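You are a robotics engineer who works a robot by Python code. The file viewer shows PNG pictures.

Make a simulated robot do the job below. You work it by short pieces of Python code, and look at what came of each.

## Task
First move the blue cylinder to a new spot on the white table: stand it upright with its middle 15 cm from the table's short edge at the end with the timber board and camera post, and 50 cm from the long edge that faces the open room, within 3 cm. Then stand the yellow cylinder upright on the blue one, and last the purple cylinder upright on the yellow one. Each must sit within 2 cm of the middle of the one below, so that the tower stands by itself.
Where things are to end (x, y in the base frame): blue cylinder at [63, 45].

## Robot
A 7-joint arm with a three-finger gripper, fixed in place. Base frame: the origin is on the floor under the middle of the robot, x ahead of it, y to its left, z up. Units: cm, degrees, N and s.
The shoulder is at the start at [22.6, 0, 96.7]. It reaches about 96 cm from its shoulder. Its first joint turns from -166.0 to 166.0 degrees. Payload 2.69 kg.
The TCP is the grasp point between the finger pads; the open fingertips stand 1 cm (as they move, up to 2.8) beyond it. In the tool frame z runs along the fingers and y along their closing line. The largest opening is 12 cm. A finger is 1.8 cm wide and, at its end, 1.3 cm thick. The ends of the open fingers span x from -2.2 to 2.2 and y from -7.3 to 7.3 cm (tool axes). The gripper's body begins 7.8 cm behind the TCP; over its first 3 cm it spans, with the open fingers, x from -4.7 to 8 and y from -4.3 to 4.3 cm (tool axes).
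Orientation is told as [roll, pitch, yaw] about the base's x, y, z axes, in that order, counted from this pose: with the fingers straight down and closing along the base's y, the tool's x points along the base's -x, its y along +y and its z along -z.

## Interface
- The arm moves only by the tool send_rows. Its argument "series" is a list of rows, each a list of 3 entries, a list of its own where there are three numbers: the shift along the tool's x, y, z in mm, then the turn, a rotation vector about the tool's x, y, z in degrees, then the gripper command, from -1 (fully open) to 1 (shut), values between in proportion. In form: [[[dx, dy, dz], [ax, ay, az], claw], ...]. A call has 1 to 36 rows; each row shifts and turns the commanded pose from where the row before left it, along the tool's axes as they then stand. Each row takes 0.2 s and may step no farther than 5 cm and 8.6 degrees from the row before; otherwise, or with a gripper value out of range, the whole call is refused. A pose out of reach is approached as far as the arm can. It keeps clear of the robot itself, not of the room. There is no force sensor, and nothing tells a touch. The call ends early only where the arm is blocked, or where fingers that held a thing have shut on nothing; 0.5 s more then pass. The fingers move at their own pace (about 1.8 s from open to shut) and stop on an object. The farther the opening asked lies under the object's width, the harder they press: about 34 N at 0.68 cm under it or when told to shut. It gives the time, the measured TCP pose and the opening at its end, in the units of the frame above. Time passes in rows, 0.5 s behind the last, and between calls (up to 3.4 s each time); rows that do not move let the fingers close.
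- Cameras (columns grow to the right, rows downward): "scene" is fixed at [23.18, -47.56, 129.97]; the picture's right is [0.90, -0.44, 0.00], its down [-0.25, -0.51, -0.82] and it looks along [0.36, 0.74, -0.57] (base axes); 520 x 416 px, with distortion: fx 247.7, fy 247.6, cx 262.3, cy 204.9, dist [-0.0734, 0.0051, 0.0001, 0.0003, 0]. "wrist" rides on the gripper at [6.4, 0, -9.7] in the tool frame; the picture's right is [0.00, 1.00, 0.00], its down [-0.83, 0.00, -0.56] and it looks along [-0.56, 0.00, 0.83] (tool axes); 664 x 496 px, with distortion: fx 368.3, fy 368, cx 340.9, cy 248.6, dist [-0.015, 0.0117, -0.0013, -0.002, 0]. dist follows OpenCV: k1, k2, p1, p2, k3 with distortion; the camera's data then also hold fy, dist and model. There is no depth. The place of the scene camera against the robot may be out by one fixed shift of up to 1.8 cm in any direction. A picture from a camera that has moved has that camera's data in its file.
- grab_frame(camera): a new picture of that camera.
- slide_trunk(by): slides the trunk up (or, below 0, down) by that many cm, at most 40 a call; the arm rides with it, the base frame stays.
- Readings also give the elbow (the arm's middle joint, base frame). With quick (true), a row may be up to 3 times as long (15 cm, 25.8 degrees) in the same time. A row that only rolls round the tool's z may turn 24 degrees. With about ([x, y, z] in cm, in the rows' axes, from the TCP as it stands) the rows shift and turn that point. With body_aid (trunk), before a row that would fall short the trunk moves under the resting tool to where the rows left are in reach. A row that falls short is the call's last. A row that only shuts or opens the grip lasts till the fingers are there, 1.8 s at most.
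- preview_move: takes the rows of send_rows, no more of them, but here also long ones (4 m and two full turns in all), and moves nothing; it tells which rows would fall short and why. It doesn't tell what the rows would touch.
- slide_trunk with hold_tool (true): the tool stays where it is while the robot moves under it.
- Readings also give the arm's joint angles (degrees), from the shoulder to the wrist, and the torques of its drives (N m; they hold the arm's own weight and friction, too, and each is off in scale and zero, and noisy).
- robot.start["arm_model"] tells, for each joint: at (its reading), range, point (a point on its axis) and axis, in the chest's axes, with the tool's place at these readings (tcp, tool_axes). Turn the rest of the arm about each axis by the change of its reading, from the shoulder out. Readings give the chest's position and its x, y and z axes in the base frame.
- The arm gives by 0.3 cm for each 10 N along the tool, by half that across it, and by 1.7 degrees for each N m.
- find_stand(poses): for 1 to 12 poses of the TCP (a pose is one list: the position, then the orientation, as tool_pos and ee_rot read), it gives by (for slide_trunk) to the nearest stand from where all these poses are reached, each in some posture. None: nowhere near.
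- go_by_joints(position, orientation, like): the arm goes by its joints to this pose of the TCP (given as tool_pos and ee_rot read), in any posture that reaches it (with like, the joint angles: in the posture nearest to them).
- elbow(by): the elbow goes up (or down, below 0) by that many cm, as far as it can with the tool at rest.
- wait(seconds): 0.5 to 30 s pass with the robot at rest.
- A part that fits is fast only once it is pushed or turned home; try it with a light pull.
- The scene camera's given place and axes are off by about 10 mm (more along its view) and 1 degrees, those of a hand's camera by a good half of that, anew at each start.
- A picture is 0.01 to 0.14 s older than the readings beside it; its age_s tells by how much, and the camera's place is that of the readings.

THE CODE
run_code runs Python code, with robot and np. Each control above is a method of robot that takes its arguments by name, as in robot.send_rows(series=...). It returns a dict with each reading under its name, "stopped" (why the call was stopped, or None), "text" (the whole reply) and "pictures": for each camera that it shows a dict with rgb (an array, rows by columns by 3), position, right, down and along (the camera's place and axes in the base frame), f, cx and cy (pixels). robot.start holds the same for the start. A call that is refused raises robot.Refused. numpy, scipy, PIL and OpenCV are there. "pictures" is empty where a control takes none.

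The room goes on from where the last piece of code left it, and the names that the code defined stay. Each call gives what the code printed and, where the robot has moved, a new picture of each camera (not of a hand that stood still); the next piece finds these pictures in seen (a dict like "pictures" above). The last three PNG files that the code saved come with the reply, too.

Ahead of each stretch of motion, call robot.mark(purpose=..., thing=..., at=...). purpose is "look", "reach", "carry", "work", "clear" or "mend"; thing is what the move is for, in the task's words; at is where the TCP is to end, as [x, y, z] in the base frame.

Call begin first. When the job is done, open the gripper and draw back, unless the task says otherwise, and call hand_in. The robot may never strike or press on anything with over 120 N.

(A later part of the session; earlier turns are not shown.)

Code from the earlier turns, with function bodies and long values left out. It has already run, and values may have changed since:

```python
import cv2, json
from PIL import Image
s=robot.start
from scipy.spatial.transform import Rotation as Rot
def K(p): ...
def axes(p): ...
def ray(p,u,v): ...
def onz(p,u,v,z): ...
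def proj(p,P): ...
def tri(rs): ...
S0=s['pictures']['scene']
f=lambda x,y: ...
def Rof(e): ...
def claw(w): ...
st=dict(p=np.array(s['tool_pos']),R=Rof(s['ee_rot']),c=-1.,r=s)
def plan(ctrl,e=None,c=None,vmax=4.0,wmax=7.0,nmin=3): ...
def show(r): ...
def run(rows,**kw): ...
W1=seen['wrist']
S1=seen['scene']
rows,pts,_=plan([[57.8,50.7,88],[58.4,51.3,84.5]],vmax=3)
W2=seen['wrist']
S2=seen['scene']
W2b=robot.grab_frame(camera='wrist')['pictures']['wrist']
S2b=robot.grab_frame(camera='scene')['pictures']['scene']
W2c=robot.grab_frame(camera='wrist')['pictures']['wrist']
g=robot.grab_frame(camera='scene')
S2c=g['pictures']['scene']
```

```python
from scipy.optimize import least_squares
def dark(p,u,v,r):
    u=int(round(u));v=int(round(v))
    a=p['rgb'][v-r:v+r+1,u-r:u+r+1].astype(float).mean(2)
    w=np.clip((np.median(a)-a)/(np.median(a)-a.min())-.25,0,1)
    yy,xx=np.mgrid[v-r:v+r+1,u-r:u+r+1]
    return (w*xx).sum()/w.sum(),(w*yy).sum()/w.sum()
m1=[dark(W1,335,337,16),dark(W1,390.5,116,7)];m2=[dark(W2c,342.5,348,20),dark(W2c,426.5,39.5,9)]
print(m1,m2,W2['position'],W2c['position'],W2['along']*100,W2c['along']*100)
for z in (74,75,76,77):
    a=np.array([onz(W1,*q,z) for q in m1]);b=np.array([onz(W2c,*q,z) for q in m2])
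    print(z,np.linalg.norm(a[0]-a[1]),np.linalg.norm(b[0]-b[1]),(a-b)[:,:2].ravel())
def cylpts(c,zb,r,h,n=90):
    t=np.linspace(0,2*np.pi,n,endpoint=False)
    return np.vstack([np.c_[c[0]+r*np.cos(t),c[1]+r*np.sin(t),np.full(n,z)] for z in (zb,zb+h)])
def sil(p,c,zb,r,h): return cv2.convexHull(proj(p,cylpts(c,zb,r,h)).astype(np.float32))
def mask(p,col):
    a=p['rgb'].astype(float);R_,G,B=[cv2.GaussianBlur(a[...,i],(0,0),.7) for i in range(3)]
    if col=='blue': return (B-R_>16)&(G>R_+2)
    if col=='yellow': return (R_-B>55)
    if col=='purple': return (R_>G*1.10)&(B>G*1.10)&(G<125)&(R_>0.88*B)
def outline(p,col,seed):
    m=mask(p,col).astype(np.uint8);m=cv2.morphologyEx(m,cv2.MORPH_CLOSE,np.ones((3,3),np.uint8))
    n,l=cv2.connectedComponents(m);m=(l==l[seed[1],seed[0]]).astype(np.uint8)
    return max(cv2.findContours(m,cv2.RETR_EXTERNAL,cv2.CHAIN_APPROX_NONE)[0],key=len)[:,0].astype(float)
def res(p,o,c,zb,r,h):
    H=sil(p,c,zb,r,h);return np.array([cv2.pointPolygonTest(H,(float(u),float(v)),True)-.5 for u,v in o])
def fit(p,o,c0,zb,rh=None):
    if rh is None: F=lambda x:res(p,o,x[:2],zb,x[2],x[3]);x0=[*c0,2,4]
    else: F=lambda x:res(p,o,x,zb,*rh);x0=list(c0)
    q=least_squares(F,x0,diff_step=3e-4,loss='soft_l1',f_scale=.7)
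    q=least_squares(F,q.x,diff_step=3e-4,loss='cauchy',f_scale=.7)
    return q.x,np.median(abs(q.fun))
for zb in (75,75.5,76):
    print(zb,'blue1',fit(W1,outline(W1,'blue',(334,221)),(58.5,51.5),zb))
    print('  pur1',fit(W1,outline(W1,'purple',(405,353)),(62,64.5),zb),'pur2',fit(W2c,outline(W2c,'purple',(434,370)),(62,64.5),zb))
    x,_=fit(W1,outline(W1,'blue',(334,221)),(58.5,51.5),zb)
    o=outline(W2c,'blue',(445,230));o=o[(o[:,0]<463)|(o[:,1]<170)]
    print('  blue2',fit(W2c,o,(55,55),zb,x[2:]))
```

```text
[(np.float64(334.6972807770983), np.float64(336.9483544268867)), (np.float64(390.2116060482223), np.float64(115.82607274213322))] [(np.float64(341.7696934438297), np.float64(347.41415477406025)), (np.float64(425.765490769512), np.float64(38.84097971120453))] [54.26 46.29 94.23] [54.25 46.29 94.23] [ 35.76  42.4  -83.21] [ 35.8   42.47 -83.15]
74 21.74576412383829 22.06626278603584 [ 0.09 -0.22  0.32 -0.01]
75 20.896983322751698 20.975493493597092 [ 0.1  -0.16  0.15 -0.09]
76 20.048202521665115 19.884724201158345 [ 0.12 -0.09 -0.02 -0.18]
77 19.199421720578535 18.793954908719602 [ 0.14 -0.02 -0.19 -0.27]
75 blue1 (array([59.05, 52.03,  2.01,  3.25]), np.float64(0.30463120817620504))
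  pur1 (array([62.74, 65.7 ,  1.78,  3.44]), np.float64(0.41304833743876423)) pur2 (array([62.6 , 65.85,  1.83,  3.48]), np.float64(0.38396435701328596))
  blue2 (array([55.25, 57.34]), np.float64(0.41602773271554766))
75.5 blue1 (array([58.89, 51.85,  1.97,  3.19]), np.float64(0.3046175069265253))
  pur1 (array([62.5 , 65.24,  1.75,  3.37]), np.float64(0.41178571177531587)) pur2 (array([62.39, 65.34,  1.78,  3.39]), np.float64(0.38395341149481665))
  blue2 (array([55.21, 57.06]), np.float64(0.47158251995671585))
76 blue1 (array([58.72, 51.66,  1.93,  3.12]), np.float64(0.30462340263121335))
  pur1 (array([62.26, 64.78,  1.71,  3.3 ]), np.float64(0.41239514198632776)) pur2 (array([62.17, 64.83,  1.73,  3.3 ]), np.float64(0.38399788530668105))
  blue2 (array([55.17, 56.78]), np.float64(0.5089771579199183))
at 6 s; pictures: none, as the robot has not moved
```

```python
from scipy.ndimage import map_coordinates
def edges(p,x,zb,span=5,keep=None):
    H=sil(p,x[:2],zb,x[2],x[3])[:,0].astype(float);H=np.vstack([H,H[:1]])
    L=np.r_[0,np.cumsum(np.linalg.norm(np.diff(H,axis=0),axis=1))];t=np.linspace(0,L[-1],80,endpoint=False)
    Q=np.c_[np.interp(t,L,H[:,0]),np.interp(t,L,H[:,1])];T=np.roll(Q,-1,0)-np.roll(Q,1,0)
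    N=np.c_[T[:,1],-T[:,0]];N/=np.linalg.norm(N,axis=1)[:,None];N*=np.sign(((Q-Q.mean(0))*N).sum(1))[:,None]
    a=cv2.GaussianBlur(p['rgb'].astype(float),(0,0),.6);d=np.arange(-span,span+.01,.25);out=[]
    for q,n in zip(Q,N):
        P=q+d[:,None]*n
        if P.min()<1 or P[:,0].max()>a.shape[1]-2 or P[:,1].max()>a.shape[0]-2: continue
        v=np.array([map_coordinates(a[...,i],[P[:,1],P[:,0]],order=1) for i in range(3)])
        g=np.linalg.norm(v[:,4:]-v[:,:-4],axis=0);out.append(P[g.argmax()+2])
    out=np.array(out);return out if keep is None else out[keep(out)]
def efit(p,x,zb,fix=False,keep=None):
    x=np.array(x,float)
    for sp in (8,5,3):
        o=edges(p,x,zb,sp,keep);y,e=fit(p,o,x[:2],zb,x[2:] if fix else None);x[:len(y)]=y
    return x,round(float(e),2)
def over(p,x,zb,size=560):
    H=sil(p,x[:2],zb,x[2],x[3])[:,0];c=(H.max(0)+H.min(0))/2;r=(H.max(0)-H.min(0)).max()*.7;k=size/(2*r)
    M=np.array([[k,0,size/2-k*c[0]],[0,k,size/2-k*c[1]]]);im=cv2.warpAffine(p['rgb'],M,(size,size),flags=cv2.INTER_CUBIC)
    for q in proj(p,cylpts(x[:2],zb,x[2],x[3],50)): cv2.circle(im,tuple(int(round(v)) for v in M@[*q,1]),2,(255,0,0),-1)
    return im
ZT=75.3
b1=efit(W1,[58.8,51.7,1.9,4],ZT);p1=efit(W1,[62.4,65,1.9,4],ZT);p2=efit(W2c,[62.4,65,1.9,4],ZT)
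b2=efit(W2c,[55.2,56.8,*b1[0][2:]],ZT,True,lambda o:(o[:,0]<463)|((o[:,1]<170)&(o[:,0]<476)))
b2a=efit(W2,[57.5,53.5,1.9,4],ZT)
print(b1,b2a,b2,p1,p2,sep='\n')
Image.fromarray(np.vstack([np.hstack([over(W1,b1[0],ZT),over(W2c,b2[0],ZT)]),np.hstack([over(W2,b2a[0],ZT),over(W2c,p2[0],ZT)])])).save('w.png')
```

```text
(array([58.91, 51.85,  1.94,  3.35]), 0.24)
(array([57.61, 53.66,  1.94,  3.36]), 0.25)
(array([55.22, 57.05,  1.94,  3.35]), 0.22)
(array([62.59, 65.41,  1.94,  3.39]), 0.24)
(array([62.47, 65.56,  1.94,  3.4 ]), 0.24)
at 6 s; pictures: w.png
```

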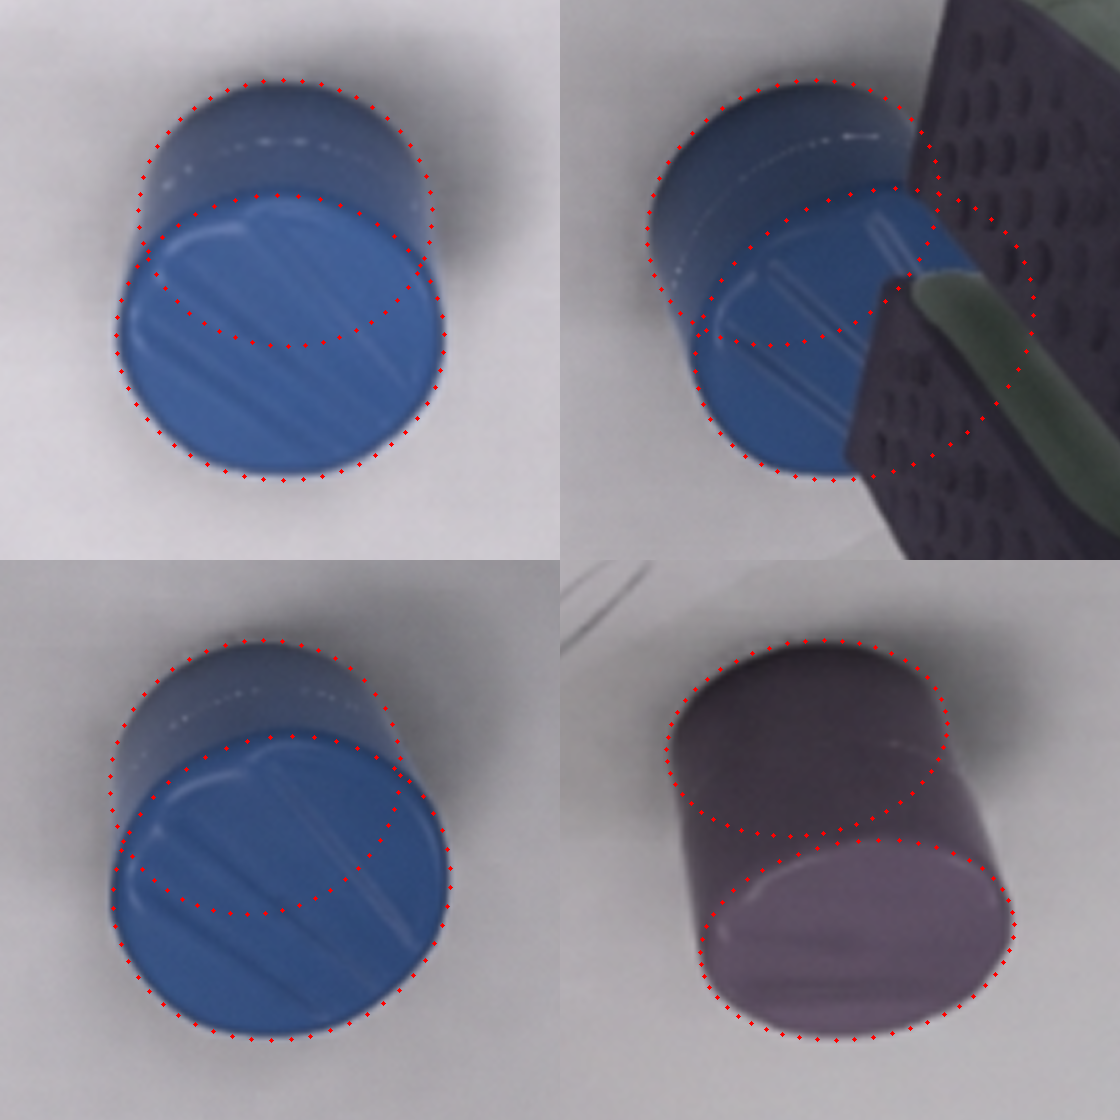

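```python
Image.fromarray(W1['rgb'][150:330,90:240]).resize((900,1080),Image.BICUBIC).save('a.png')
Image.fromarray(W1['rgb'][115:355,450:610]).resize((960,1440),Image.BICUBIC).save('b.png')
r=st['r'];Rm=Rof(r['ee_rot']);print(Rm.T@(W2['position']-r['tool_pos']),Rm.T@axes(W2)*100)
T=dict(W1);T.update(position=np.array([6.4,0,-9.7]),right=np.array([0,1.,0]),down=np.array([-.8315,0,-.5556]),along=np.array([-.5556,0,.8315]))
for q,y in (((205,171),-4.5),((215,219),-4.5),((491,133),4.5),((479,185),4.5),((474,208),4.5),((465,248),4.5)):
    o,d=ray(T,*q);print(q,o+d*(y-o[1])/d[1])
```

```text
[ 6.49 -0.04 -9.68] [[  0.58 -83.2  -55.47]
 [ 99.99   0.4    0.44]
 [ -0.15 -55.46  83.21]]
(205, 171) [ 1.76 -4.5   1.88]
(215, 219) [-0.04 -4.5   1.84]
(491, 133) [3.17 4.5  1.35]
(479, 185) [1.48 4.5  1.39]
(474, 208) [0.65 4.5  1.38]
(465, 248) [-0.98  4.5   1.38]
at 6 s; pictures: a.png, b.png
```

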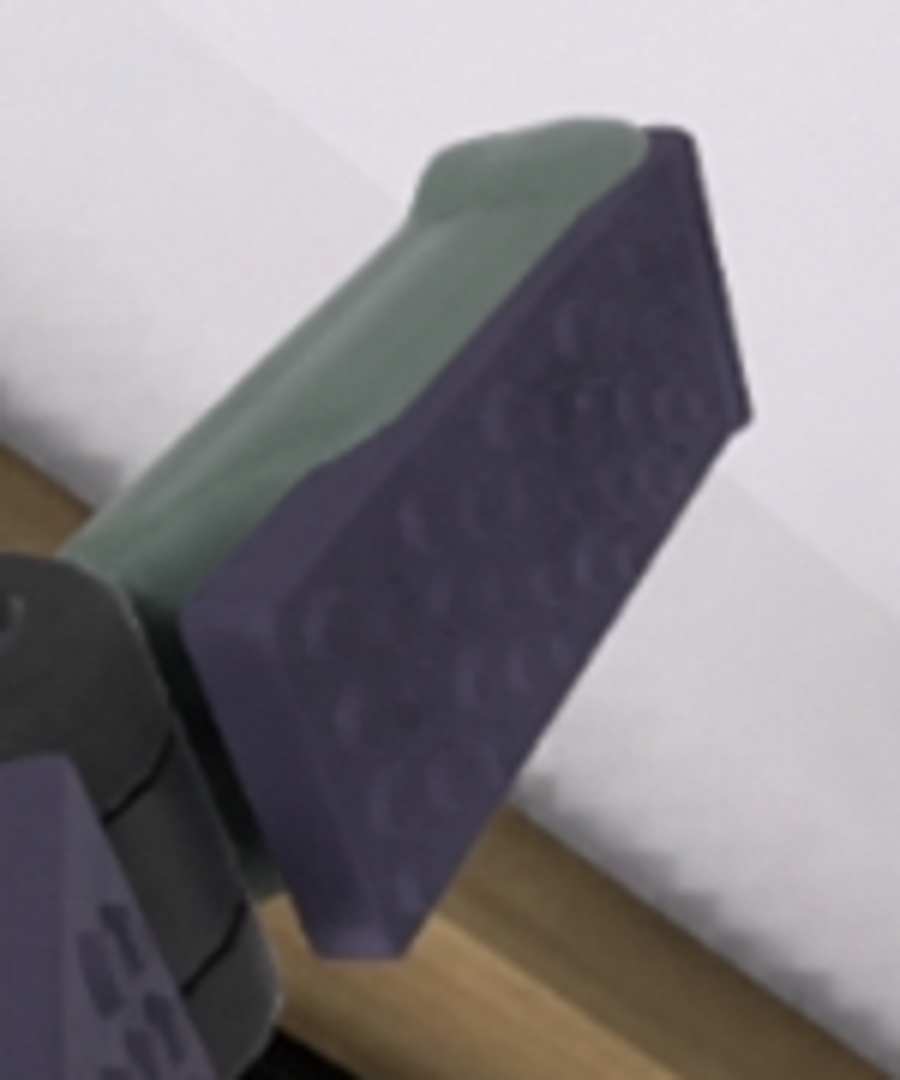

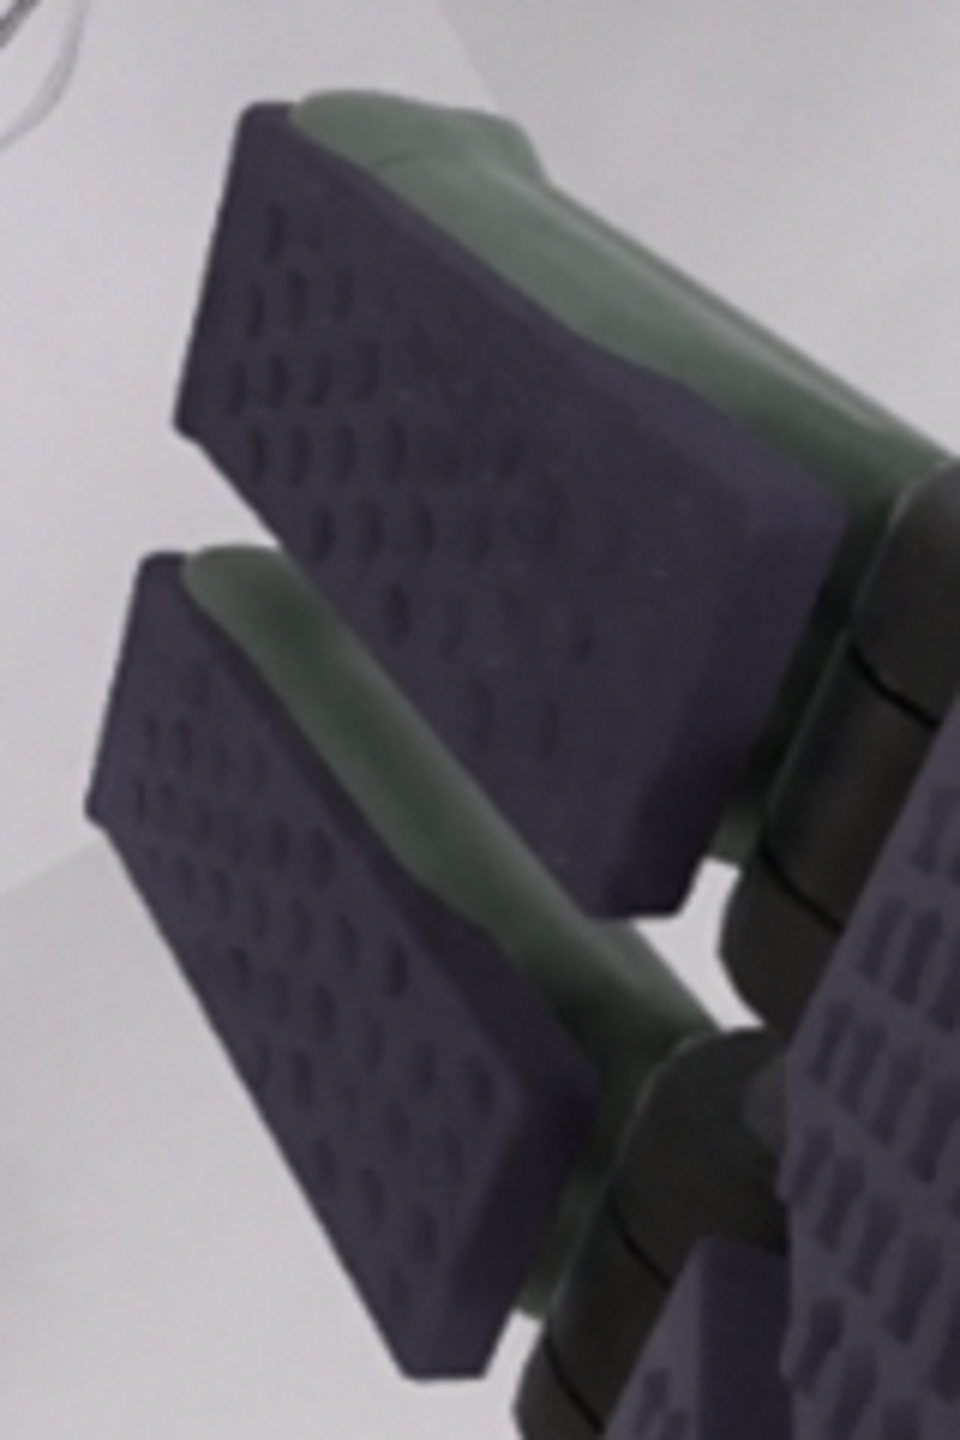

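```python
OFF=np.array([-.9,-.08,.3])
def cor(p):
    q=dict(p);Rt=axes(p)@axes(T).T;q['position']=np.array(p['position'])+Rt@OFF;return q
ZT=75.0
b=efit(cor(W2c),[55.86,57.69,1.94,3.35],ZT,True,lambda o:(o[:,0]<463)|((o[:,1]<170)&(o[:,0]<476)))[0];print(b)
robot.mark(purpose='reach',thing='blue cylinder',at=[b[0],b[1],78.4])
rows,pts,_=plan([[b[0],b[1],84.5],[b[0],b[1],83.5],[b[0],b[1],78.4]],c=claw(8),vmax=2.2)
print(pts)
pv=robot.preview_move(series=rows)['text'];print(pv)
if 'every row' in pv: r=run(rows)
```

```text
[55.86 57.68  1.94  3.35]
[[58.22 51.76 84.5 ]
 [57.74 52.95 84.47]
 [57.07 54.64 84.32]
 [56.34 56.49 83.71]
 [55.93 57.51 82.  ]
 [55.87 57.67 80.18]
 [55.86 57.68 78.89]
 [55.86 57.68 78.4 ]]
every row is in reach
clock: 7.7
tool_pos: [55.78, 57.64, 78.45]
ee_rot: [0.2, -0.1, 50.2]
width: 8.22
joint angles: [-88.6, 94.1, 88.2, 57.1, -92.3, -93.7, -18.8]
joint torques: [1.11, 20.51, -8.03, -0.47, -0.3, 0.17, 0.11]
elbow: [27.2, 35.85, 99.3]
joints allow a turn about the tool's z of: [190.0, -150.0]
trunk travel left (down, up): [-54.4, 6.9]
chest position: [12.48, -0.03, 96.61]
chest axes: [[1.0, 0.0, 0.0002], [0.0, 1.0, 0.0001], [-0.0002, -0.0001, 1.0]] 
stopped: None
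commanded [55.86 57.68 78.4 ]
at 8 s; pictures: scene, wrist
```

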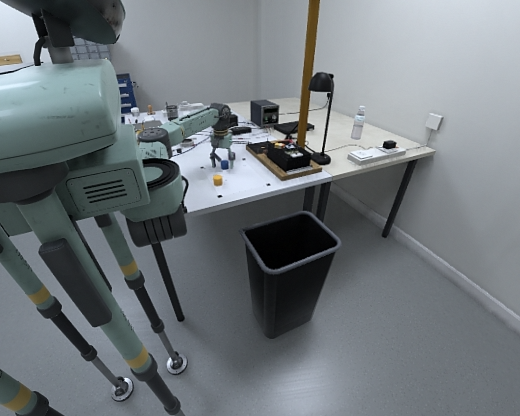

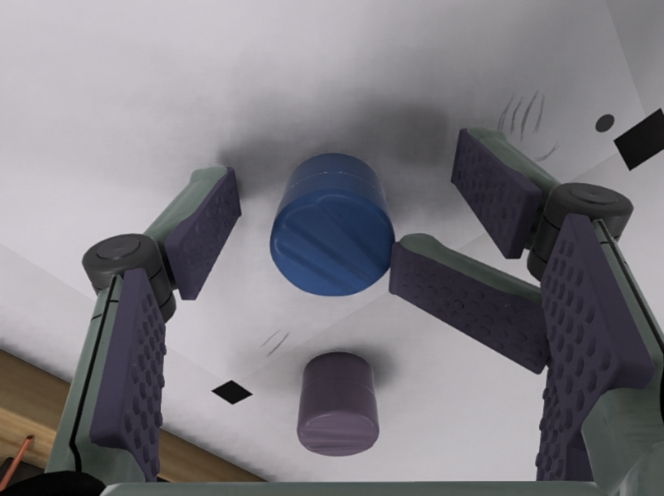

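```python
W3=seen['wrist'];S3=seen['scene']
W3b=robot.grab_frame(camera='wrist')['pictures']['wrist']
S3b=robot.grab_frame(camera='scene')['pictures']['scene']
b3=efit(cor(W3b),b,ZT,False,lambda o:~((o[:,0]>385)&(o[:,1]>235)));p3=efit(cor(W3b),[63.1,66.2,1.94,3.4],ZT);print(b3,p3)
print('mark2',tri([ray(cor(W3b),*dark(W3b,232,391,26)),ray(cor(W1),*m1[0]),ray(cor(W2c),*m2[0])]))
Image.fromarray(W3b['rgb']).resize((1328,992),Image.BICUBIC).save('w.png')
Image.fromarray(np.hstack([x['rgb'][120:195,195:255] for x in (S3,S3b)])).resize((120*12,75*12),Image.BICUBIC).save('s2.png')
```

```text
(array([56.26, 58.17,  2.35,  2.29]), 1.2) (array([63.08, 65.89,  1.91,  3.35]), 0.27)
mark2 (array([68.83, 63.45, 74.92]), [np.float64(0.11130531077385333), np.float64(0.07717845190615027), np.float64(0.1261909460317285)])
at 8 s; pictures: w.png, s2.png
```

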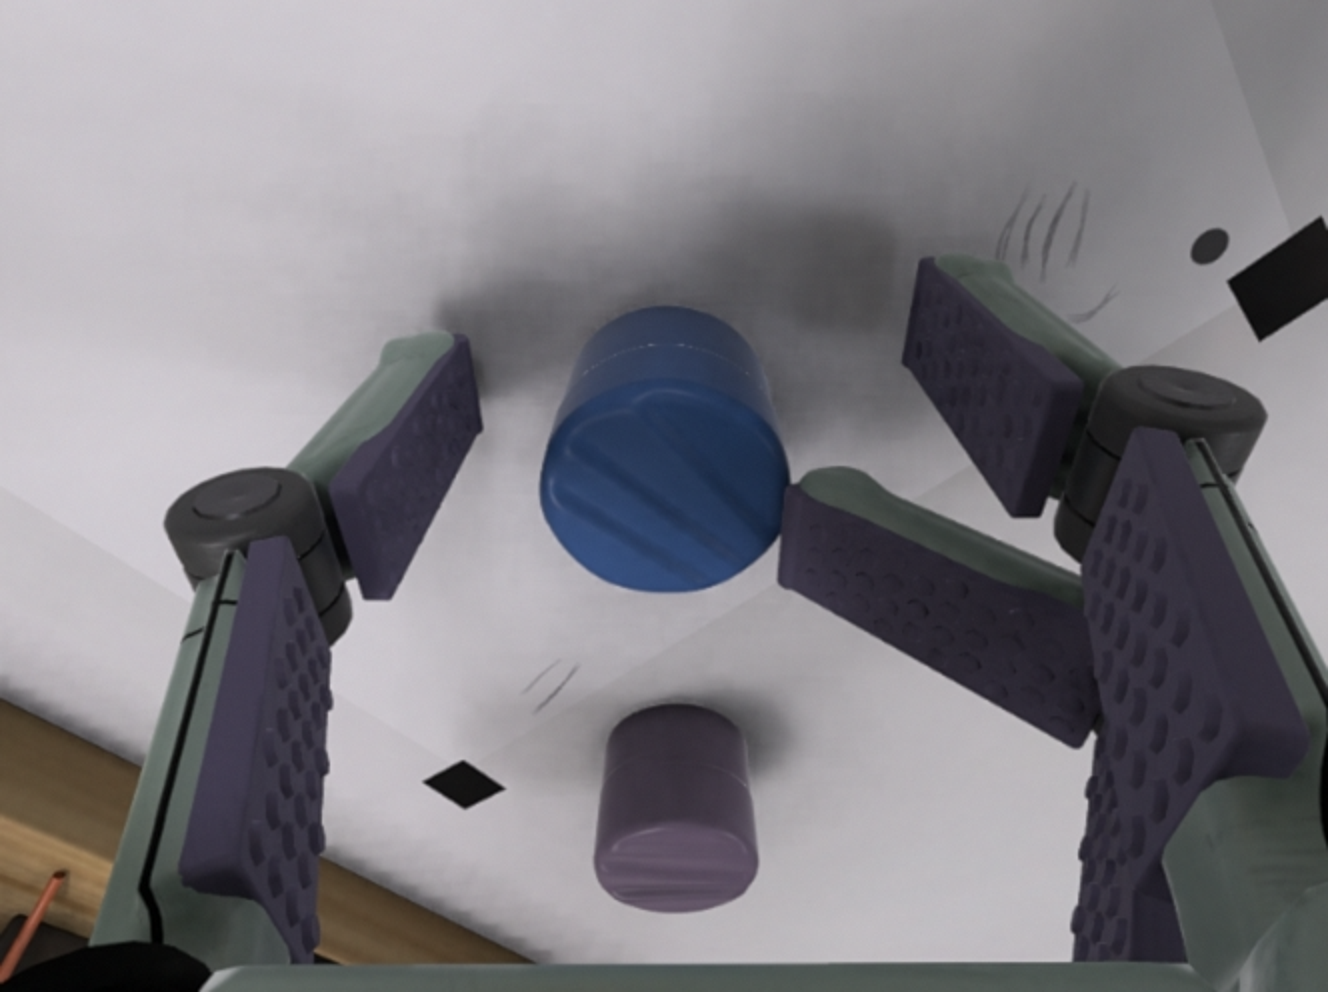

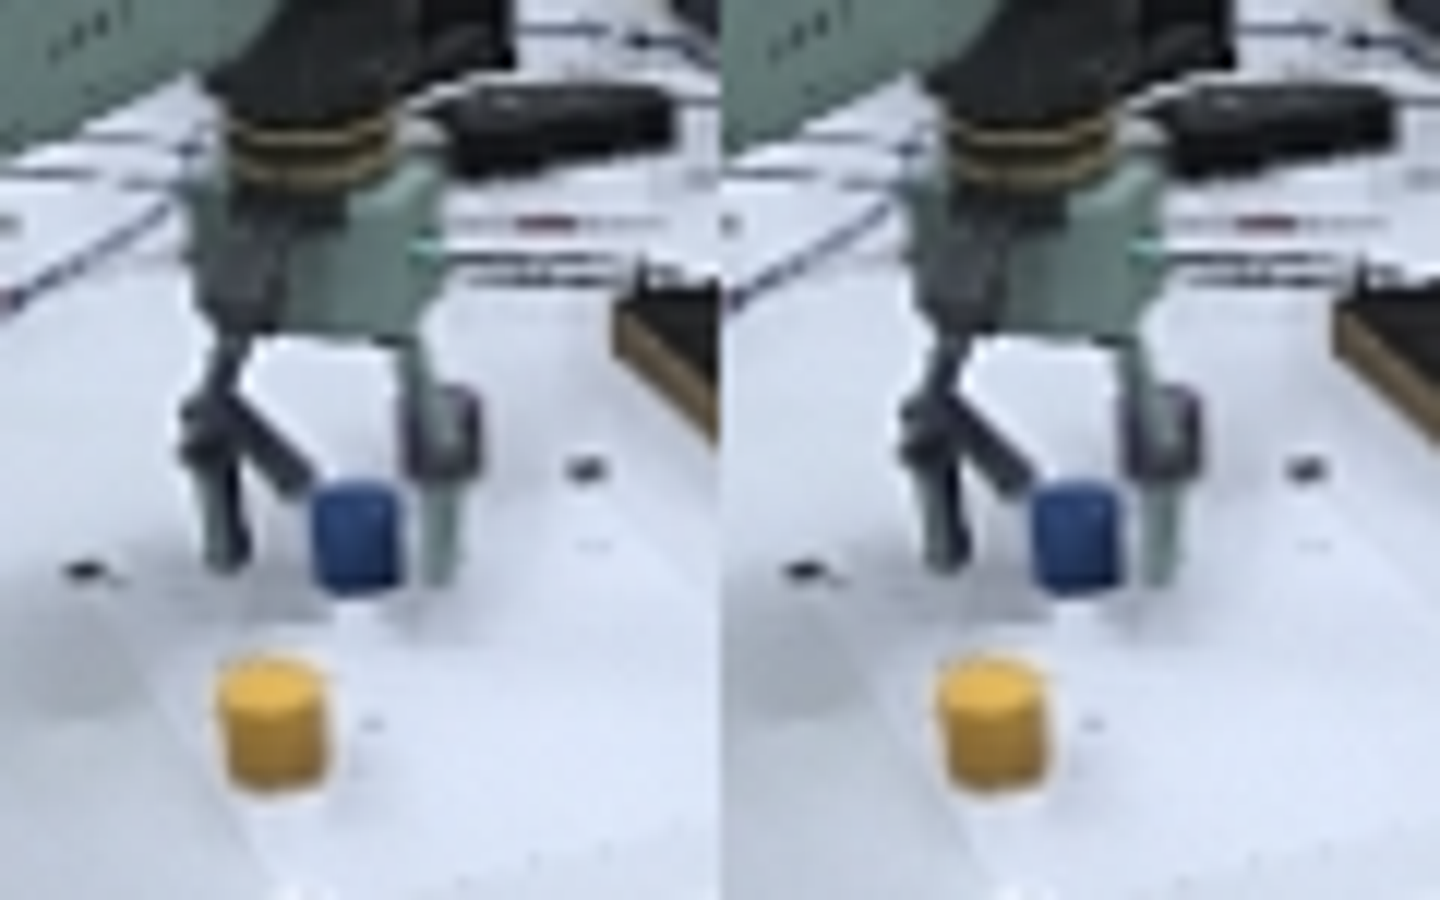

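```python
robot.mark(purpose='mend',thing='blue cylinder',at=st['p'].tolist())
Z=[0,0,0]
r=run([[Z,Z,claw(10)]])
```

```text
clock: 8.5
tool_pos: [55.81, 57.64, 78.2]
ee_rot: [0.2, -0.1, 50.2]
width: 10.09
joint angles: [-88.6, 94.1, 88.2, 57.2, -92.2, -93.6, -18.9]
joint torques: [1.0, 22.42, -8.59, -0.9, -0.03, 0.04, 0.11]
elbow: [27.2, 35.85, 99.3]
joints allow a turn about the tool's z of: [190.0, -150.0]
trunk travel left (down, up): [-54.4, 6.9]
chest position: [12.5, -0.01, 96.61]
chest axes: [[1.0, 0.0, -0.0001], [0.0, 1.0, -0.0001], [0.0001, 0.0001, 1.0]] 
stopped: None
commanded [55.86 57.68 78.4 ]
at 9 s; pictures: scene, wrist
```

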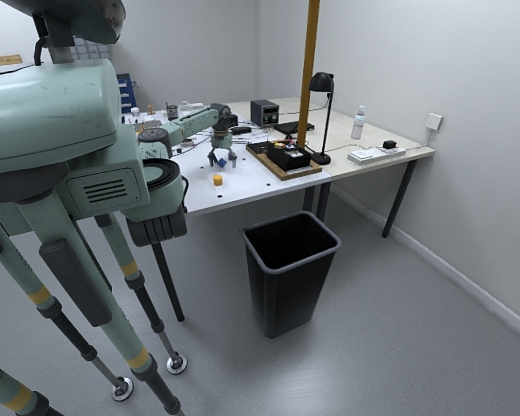

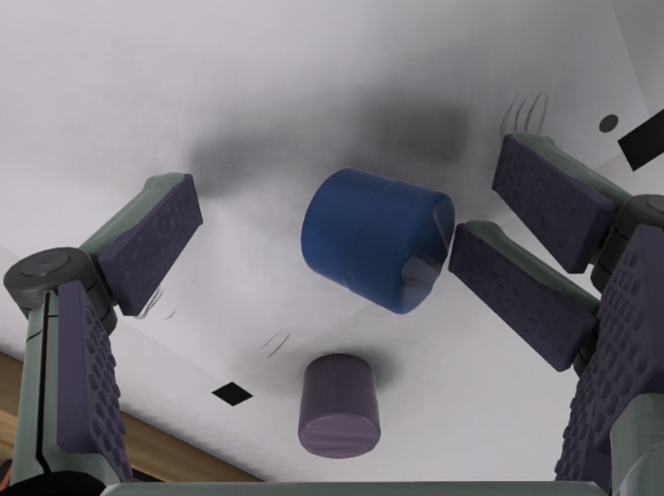

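```python
W4=seen['wrist'];S4=seen['scene']
W4b=robot.grab_frame(camera='wrist')['pictures']['wrist']
S4b=robot.grab_frame(camera='scene')['pictures']['scene']
Image.fromarray(W4b['rgb']).resize((1328,992),Image.BICUBIC).save('w.png')
Image.fromarray(np.hstack([x['rgb'][120:195,195:255] for x in (S4,S4b)])).resize((120*12,75*12),Image.BICUBIC).save('s2.png')
```

```text
at 9 s; pictures: w.png, s2.png
```

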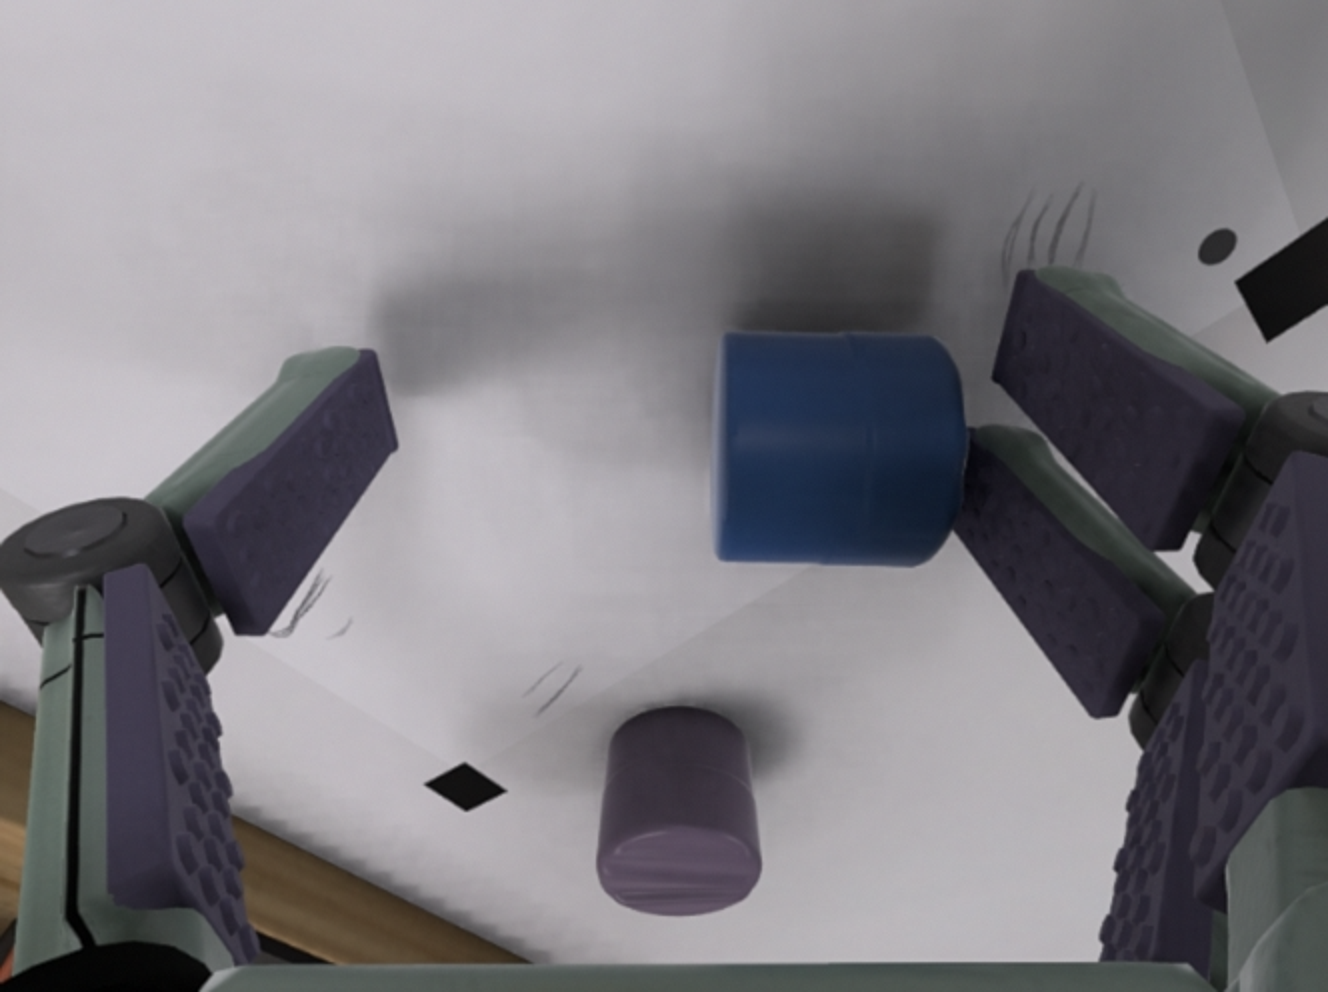

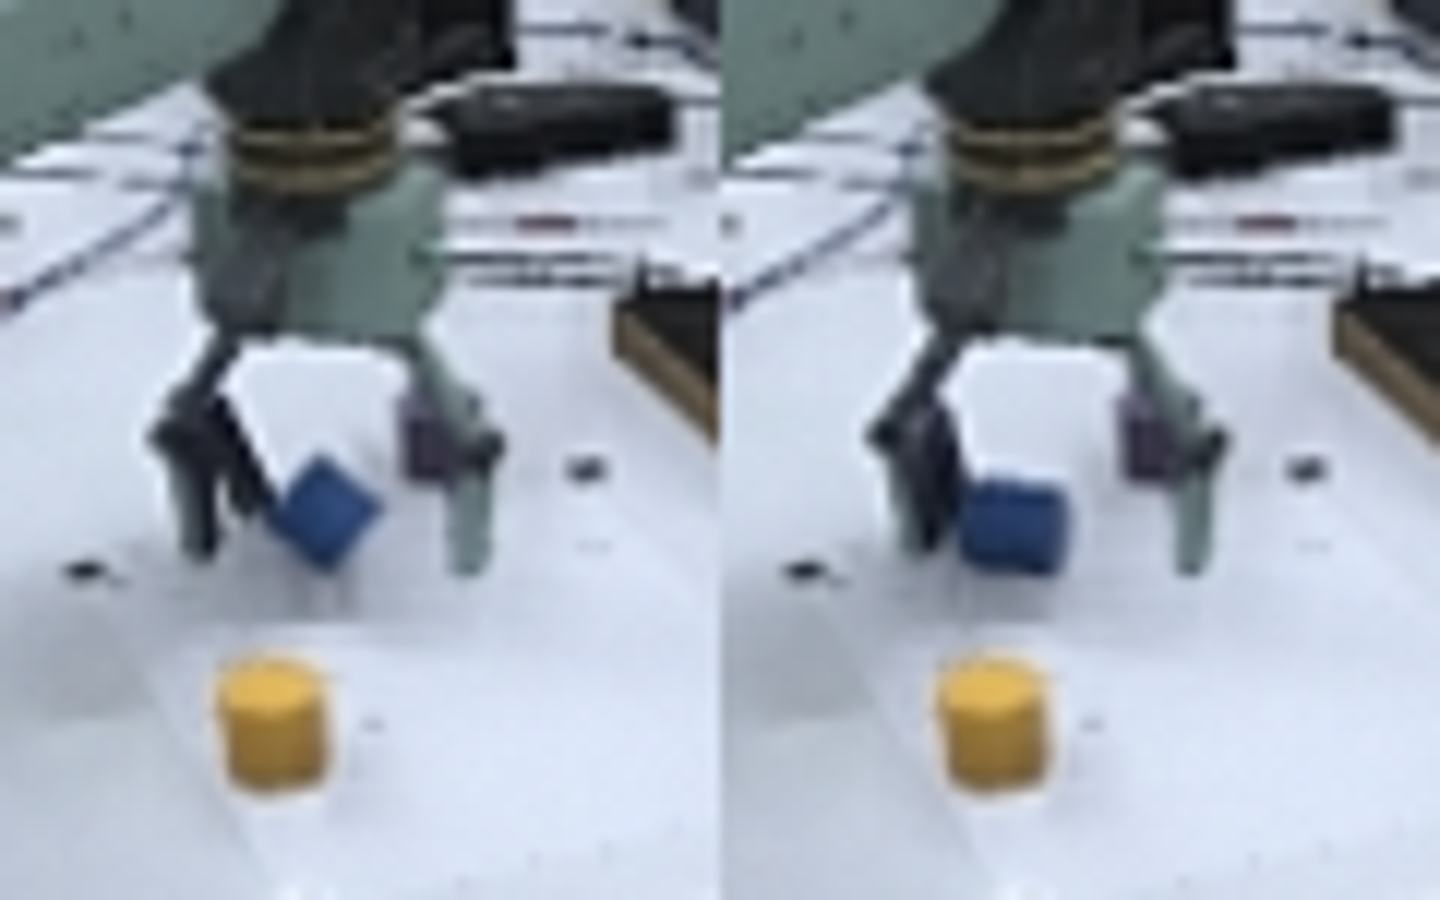

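```python
W4c=robot.grab_frame(camera='wrist')['pictures']['wrist']
def gpts(c,a,r,h,n=90):
    a=a/np.linalg.norm(a);u=np.cross(a,[.3,.5,.8]);u/=np.linalg.norm(u);v=np.cross(a,u)
    t=np.linspace(0,2*np.pi,n,endpoint=False);C=r*(np.cos(t)[:,None]*u+np.sin(t)[:,None]*v)
    return np.vstack([c+C-a*h/2,c+C+a*h/2])
def gres(p,o,P):
    H=cv2.convexHull(proj(p,P).astype(np.float32));return np.array([cv2.pointPolygonTest(H,(float(u),float(v)),True) for u,v in o])
def gover(p,P,size=800):
    H=proj(p,P);c=(H.max(0)+H.min(0))/2;r=(H.max(0)-H.min(0)).max()*.9;k=size/(2*r)
    M=np.array([[k,0,size/2-k*c[0]],[0,k,size/2-k*c[1]]]);im=cv2.warpAffine(p['rgb'],M,(size,size),flags=cv2.INTER_CUBIC)
    for q in H: cv2.circle(im,tuple(int(round(v)) for v in M@[*q,1]),2,(255,0,0),-1)
    return im
o=(np.array([(735,333),(790,333),(880,333),(925,336),(955,365),(965,420),(964,480),(948,535),(910,566),(860,565),(790,562),(730,560),(712,520),(711,460),(714,400),(719,355)])+.5)/2-.5
lying=lambda x,h=3.6,r=1.92:gpts(np.array([x[0],x[1],ZT+r]),np.array([np.cos(np.radians(x[2])),np.sin(np.radians(x[2])),0]),r,h)
q=least_squares(lambda x:gres(cor(W4c),o,lying(x,x[3],x[4])),[54,59.5,140,3.6,1.92],diff_step=1e-3);print(q.x,q.fun)
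bl=q.x
Image.fromarray(gover(cor(W4c),lying(bl,bl[3],bl[4]))).save('w.png')
AM=s['arm_model']
def fk(qd,chest=np.array([12.49,0,96.6])):
    Rr=np.eye(3);t=np.zeros(3);P=[]
    for i in range(7):
        pt=np.array(AM['point'][i]);P.append(Rr@pt+t+chest)
        Ri=Rot.from_rotvec(np.array(AM['axis'][i])*np.radians(qd[i]-AM['at'][i])).as_matrix()
        t=t+Rr@(pt-Ri@pt);Rr=Rr@Ri
    return Rr@AM['tcp']+t+chest,Rr@np.array(AM['tool_axes']).T,np.array(P)
def ik(p,R,q0,w=.01):
    lo,hi=np.array(AM['range']).T
    def F(q):
        a,b,_=fk(q);return np.r_[a-p,Rot.from_matrix(R.T@b).as_rotvec()*30,w*(q-q0)]
    z=least_squares(F,np.clip(q0,lo+.01,hi-.01),bounds=(lo,hi));return z.x,np.linalg.norm(z.fun[:6])
qq=np.array(st['r']['joint angles']);print(fk(qq)[0])
seq=[([55.9,57.7,86],[0,0,50]),([53,60,86],[0,-10,5]),([52,61,85],[0,-25,-40]),([53.5,60,78.6],[0,-25,-40]),([55,56,86],[0,-15,-45]),([59,50,88],[0,20,-60]),([63,45,86],[0,50,-80]),([63,45,79],[0,65,-90])]
for p_,e_ in seq:
    qq,er=ik(np.array(p_),Rof(e_),qq);P=fk(qq)[2];print(p_,e_,qq.round(0),round(er,2),'elbow',P[3],'wrist',P[5])
```

```text
[ 54.59  59.59 138.77   3.42   1.91] [ 0.99  0.21 -1.09 -0.23  0.29  0.06 -0.66  0.38 -0.51 -0.51  0.3   0.7
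 -0.05 -0.5  -0.11  0.61]
[55.76 57.58 78.23]
[55.9, 57.7, 86] [0, 0, 50] [ -86.  100.   85.   52.  -95. -100.  -16.] 0.01 elbow [ 28.4   35.09 103.13] wrist [ 55.9   57.69 109.54]
[53, 60, 86] [0, -10, 5] [-95.  97.  80.  58. -96. -94.  31.] 0.01 elbow [ 22.78  35.84 101.5 ] wrist [ 48.93  59.62 109.18]
[52, 61, 85] [0, -25, -40] [ -86.   94.   73.   30. -103. -103.   92.] 0.08 elbow [28.16 35.57 99.94] wrist [ 44.35  67.28 106.34]
[53.5, 60, 78.6] [0, -25, -40] [ -89.   88.   74.   37. -101.  -98.   89.] 0.01 elbow [26.78 35.92 96.09] wrist [45.88 66.39 99.94]
[55, 56, 86] [0, -15, -45] [ -91.   94.   75.   53. -100. -102.   80.] 0.01 elbow [ 25.41  35.88 100.22] wrist [ 50.69  60.3  108.74]
[59, 50, 88] [0, 20, -60] [ -86.  103.   86.   77.  -83. -104.   71.] 0.01 elbow [ 28.17  34.68 105.18] wrist [ 63.02  43.02 110.12]
[63, 45, 86] [0, 50, -80] [ -82.  108.   98.  100.  -61. -102.   65.] 0.01 elbow [ 31.    33.6  106.97] wrist [ 66.12  27.24 101.13]
[63, 45, 79] [0, 65, -90] [-80. 104. 113. 109. -40. -99.  56.] 0.01 elbow [ 31.86  34.13 104.1 ] wrist [62.99 23.67 88.95]
at 9 s; pictures: w.png
```

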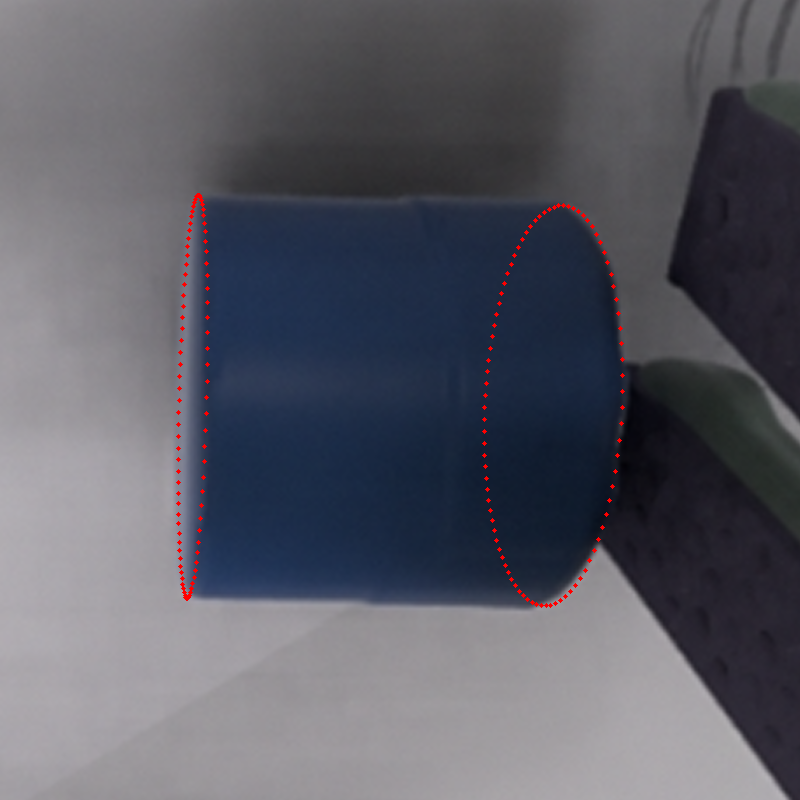

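```python
def chain(segs):
    """rows for several eased stretches in a row"""
    keep=dict(st);rows=[];pts=[]
    for g in segs:
        r_,p_,R_=plan(**g);rows+=r_;pts+=list(p_);st.update(p=p_[-1],R=R_,c=r_[-1][2])
    st.update(keep);return rows,np.array(pts)
a=np.array([np.cos(np.radians(bl[2])),np.sin(np.radians(bl[2])),0]);G=np.array([bl[0],bl[1],ZT+1.91+1.8])+1.75*a
eG=[0,-25,bl[2]-180];print(G,eG)
segs=[dict(ctrl=[st['p']+[0,0,5.5]],vmax=2.2),dict(ctrl=[[54.5,59.2,85.5],[G[0],G[1],84]],e=eG,c=claw(8),wmax=8)]
rows,pts=chain(segs)
pv=robot.preview_move(series=chain(segs+[dict(ctrl=[G])])[0])['text'];print(len(rows),pv)
if 'every row' in pv:
    robot.mark(purpose='mend',thing='blue cylinder',at=G.tolist());r=run(rows)
```

```text
[53.27 60.74 78.71] [0, -25, np.float64(-41.22522767694855)]
22 every row is in reach
clock: 13.7
tool_pos: [53.39, 60.43, 84.03]
ee_rot: [-0.1, -25.1, -41.1]
width: 8.06
joint angles: [-84.5, 92.7, 72.3, 28.2, -101.1, -103.3, 93.0]
joint torques: [0.88, 25.11, -4.9, 1.5, -0.5, -0.07, 0.05]
elbow: [29.46, 35.39, 99.64]
joints allow a turn about the tool's z of: [80.0, -260.0]
trunk travel left (down, up): [-54.4, 6.9]
chest position: [12.56, 0.01, 96.67]
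chest axes: [[1.0, 0.0, -0.0001], [0.0, 1.0, 0.0], [0.0001, 0.0, 1.0]] 
stopped: None
commanded [53.27 60.74 84.  ]
at 14 s; pictures: scene, wrist
```

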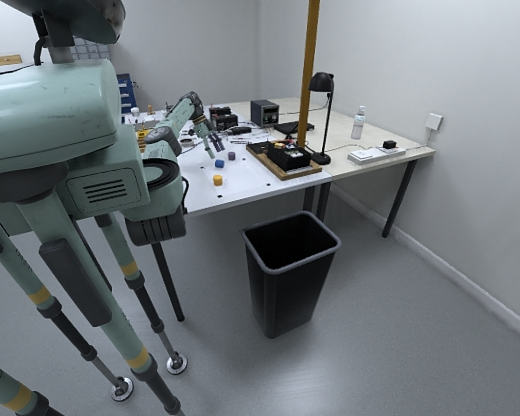

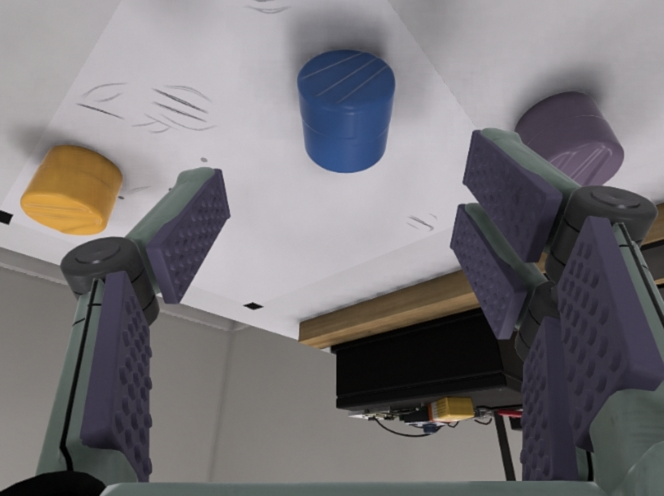

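```python
W5=robot.grab_frame(camera='wrist')['pictures']['wrist']
def gedges(p,P,span,keep=None):
    H=cv2.convexHull(proj(p,P).astype(np.float32))[:,0].astype(float);H=np.vstack([H,H[:1]])
    L=np.r_[0,np.cumsum(np.linalg.norm(np.diff(H,axis=0),axis=1))];t=np.linspace(0,L[-1],80,endpoint=False)
    Q=np.c_[np.interp(t,L,H[:,0]),np.interp(t,L,H[:,1])];T_=np.roll(Q,-1,0)-np.roll(Q,1,0)
    N=np.c_[T_[:,1],-T_[:,0]];N/=np.linalg.norm(N,axis=1)[:,None];N*=np.sign(((Q-Q.mean(0))*N).sum(1))[:,None]
    A=cv2.GaussianBlur(p['rgb'].astype(float),(0,0),.6);d=np.arange(-span,span+.01,.25);out=[]
    for q,n in zip(Q,N):
        X=q+d[:,None]*n
        if X.min()<1 or X[:,0].max()>A.shape[1]-2 or X[:,1].max()>A.shape[0]-2: continue
        v=np.array([map_coordinates(A[...,i],[X[:,1],X[:,0]],order=1) for i in range(3)])
        g=np.linalg.norm(v[:,4:]-v[:,:-4],axis=0);out.append(X[g.argmax()+2])
    out=np.array(out);return out if keep is None else out[keep(out)]
def gfit(p,model,x,keep=None,spans=(16,10,6,3)):
    x=np.array(x,float)
    for sp in spans:
        o=gedges(p,model(x),sp,keep);x0=x.copy()
        q=least_squares(lambda d:gres(p,o,model(x0+d-10)),np.full(len(x),10.),diff_step=1e-3,loss='soft_l1',f_scale=.7);x=x0+q.x-10
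    return x,round(float(np.median(abs(q.fun))),2)
up=lambda x,zb=None:cylpts(x[:2],ZT if zb is None else zb,x[2],x[3])
b5=gfit(cor(W5),lambda x:lying(x,x[3],x[4]),bl);print(b5)
y0=onz(cor(W5),65,213,ZT+3.5);y5=gfit(cor(W5),up,[y0[0],y0[1],1.92,3.45]);print(y5)
p5=gfit(cor(W5),lambda x:up([*x,1.91,3.38]),p3[0][:2],lambda o:(o[:,1]<125)|((o[:,0]>600)&(o[:,1]<178)));print(p5)
print('edge',onz(cor(W5),170,296,ZT),onz(cor(W5),290,336,ZT),'mark1',tri([ray(cor(W5),*dark(W5,254,306,12)),ray(cor(W1),*dark(W1,34.5,80.5,28))]))
Image.fromarray(np.hstack([gover(cor(W5),lying(b5[0],*b5[0][3:]),600),gover(cor(W5),up(y5[0]),600),gover(cor(W5),up([*p5[0],1.91,3.38]),600)])).save('w.png')
```

```text
(array([ 54.68,  59.48, 138.91,   3.33,   1.93]), 0.25)
(array([48.91, 44.27,  1.93,  3.43]), 0.26)
(array([63.34, 66.17]), 0.34)
edge [61.35 30.22 75.  ] [78.24 29.82 75.  ] mark1 (array([68.4 , 34.68, 75.02]), [np.float64(0.03720378633437408), np.float64(0.03720378633438912)])
at 14 s; pictures: w.png
```

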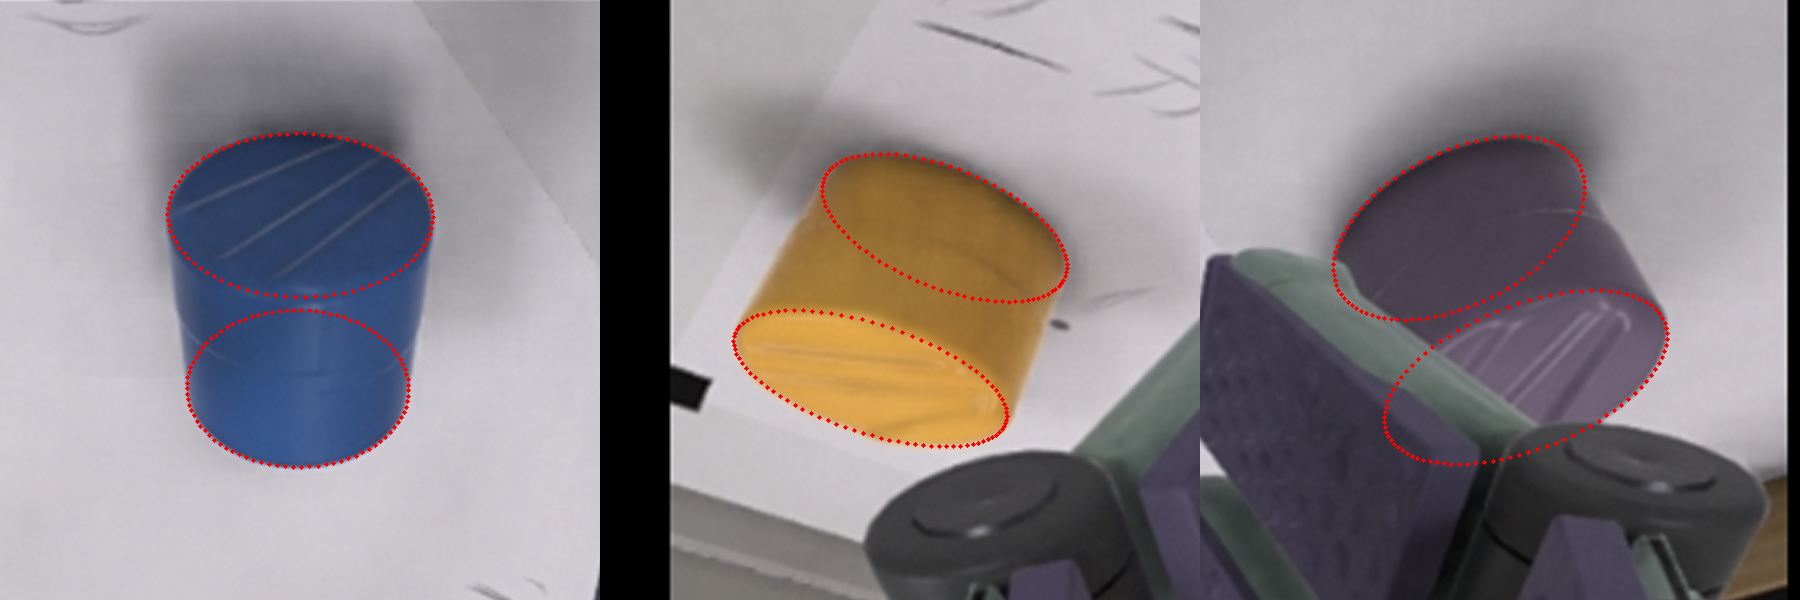

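```python
G=np.array([54.65,59.55,ZT+1.92+1.85])+1.75*a
robot.mark(purpose='mend',thing='blue cylinder',at=G.tolist())
rows,pts,_=plan([G],vmax=1.7);r=run(rows)
```

```text
clock: 15.0
tool_pos: [53.17, 60.54, 78.75]
ee_rot: [-0.1, -25.1, -41.1]
width: 8.06
joint angles: [-86.4, 88.1, 74.4, 31.9, -100.9, -98.8, 93.2]
joint torques: [0.51, 24.9, -5.94, 2.1, -0.55, 0.07, 0.03]
elbow: [28.05, 35.6, 96.75]
joints allow a turn about the tool's z of: [80.0, -270.0]
trunk travel left (down, up): [-54.4, 6.9]
chest position: [12.7, 0.05, 97.03]
chest axes: [[1.0, 0.0, -0.0002], [0.0, 1.0, -0.0002], [0.0002, 0.0002, 1.0]] 
stopped: None
commanded [53.33 60.7  78.77]
at 15 s; pictures: scene, wrist
```

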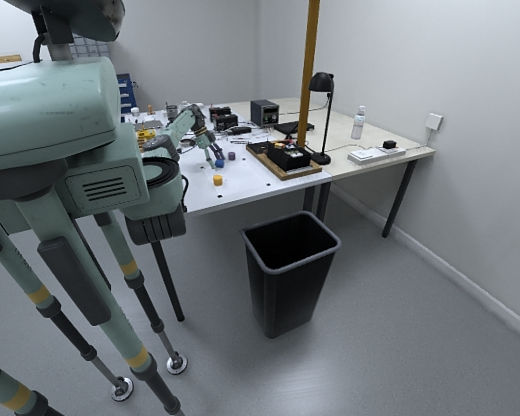

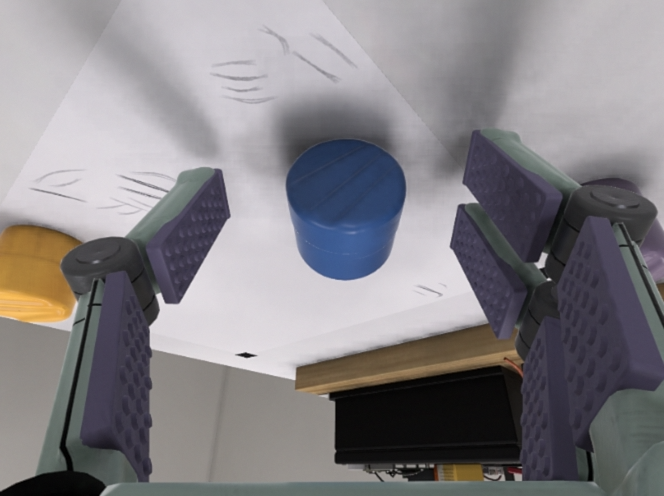

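```python
W6=seen['wrist'];b6=gfit(cor(W6),lambda x:lying(x,x[3],x[4]),b5[0]);print(b6)
r=run([[Z,Z,claw(3.35)]])
```

```text
(array([ 54.62,  59.67, 138.96,   3.21,   1.92]), 0.27)
clock: 16.6
tool_pos: [53.28, 60.61, 78.88]
ee_rot: [-0.1, -25.1, -41.1]
width: 3.88
joint angles: [-86.4, 88.1, 74.3, 32.0, -100.9, -98.8, 93.1]
joint torques: [0.96, 24.69, -5.72, 1.63, -0.67, -0.03, 0.05]
elbow: [28.17, 36.06, 97.0]
joints allow a turn about the tool's z of: [80.0, -270.0]
trunk travel left (down, up): [-54.4, 6.9]
chest position: [12.69, 0.04, 97.03]
chest axes: [[1.0, 0.0, 0.0], [0.0, 1.0, 0.0], [0.0, 0.0, 1.0]] 
stopped: None
commanded [53.33 60.7  78.77]
at 17 s; pictures: scene, wrist
```

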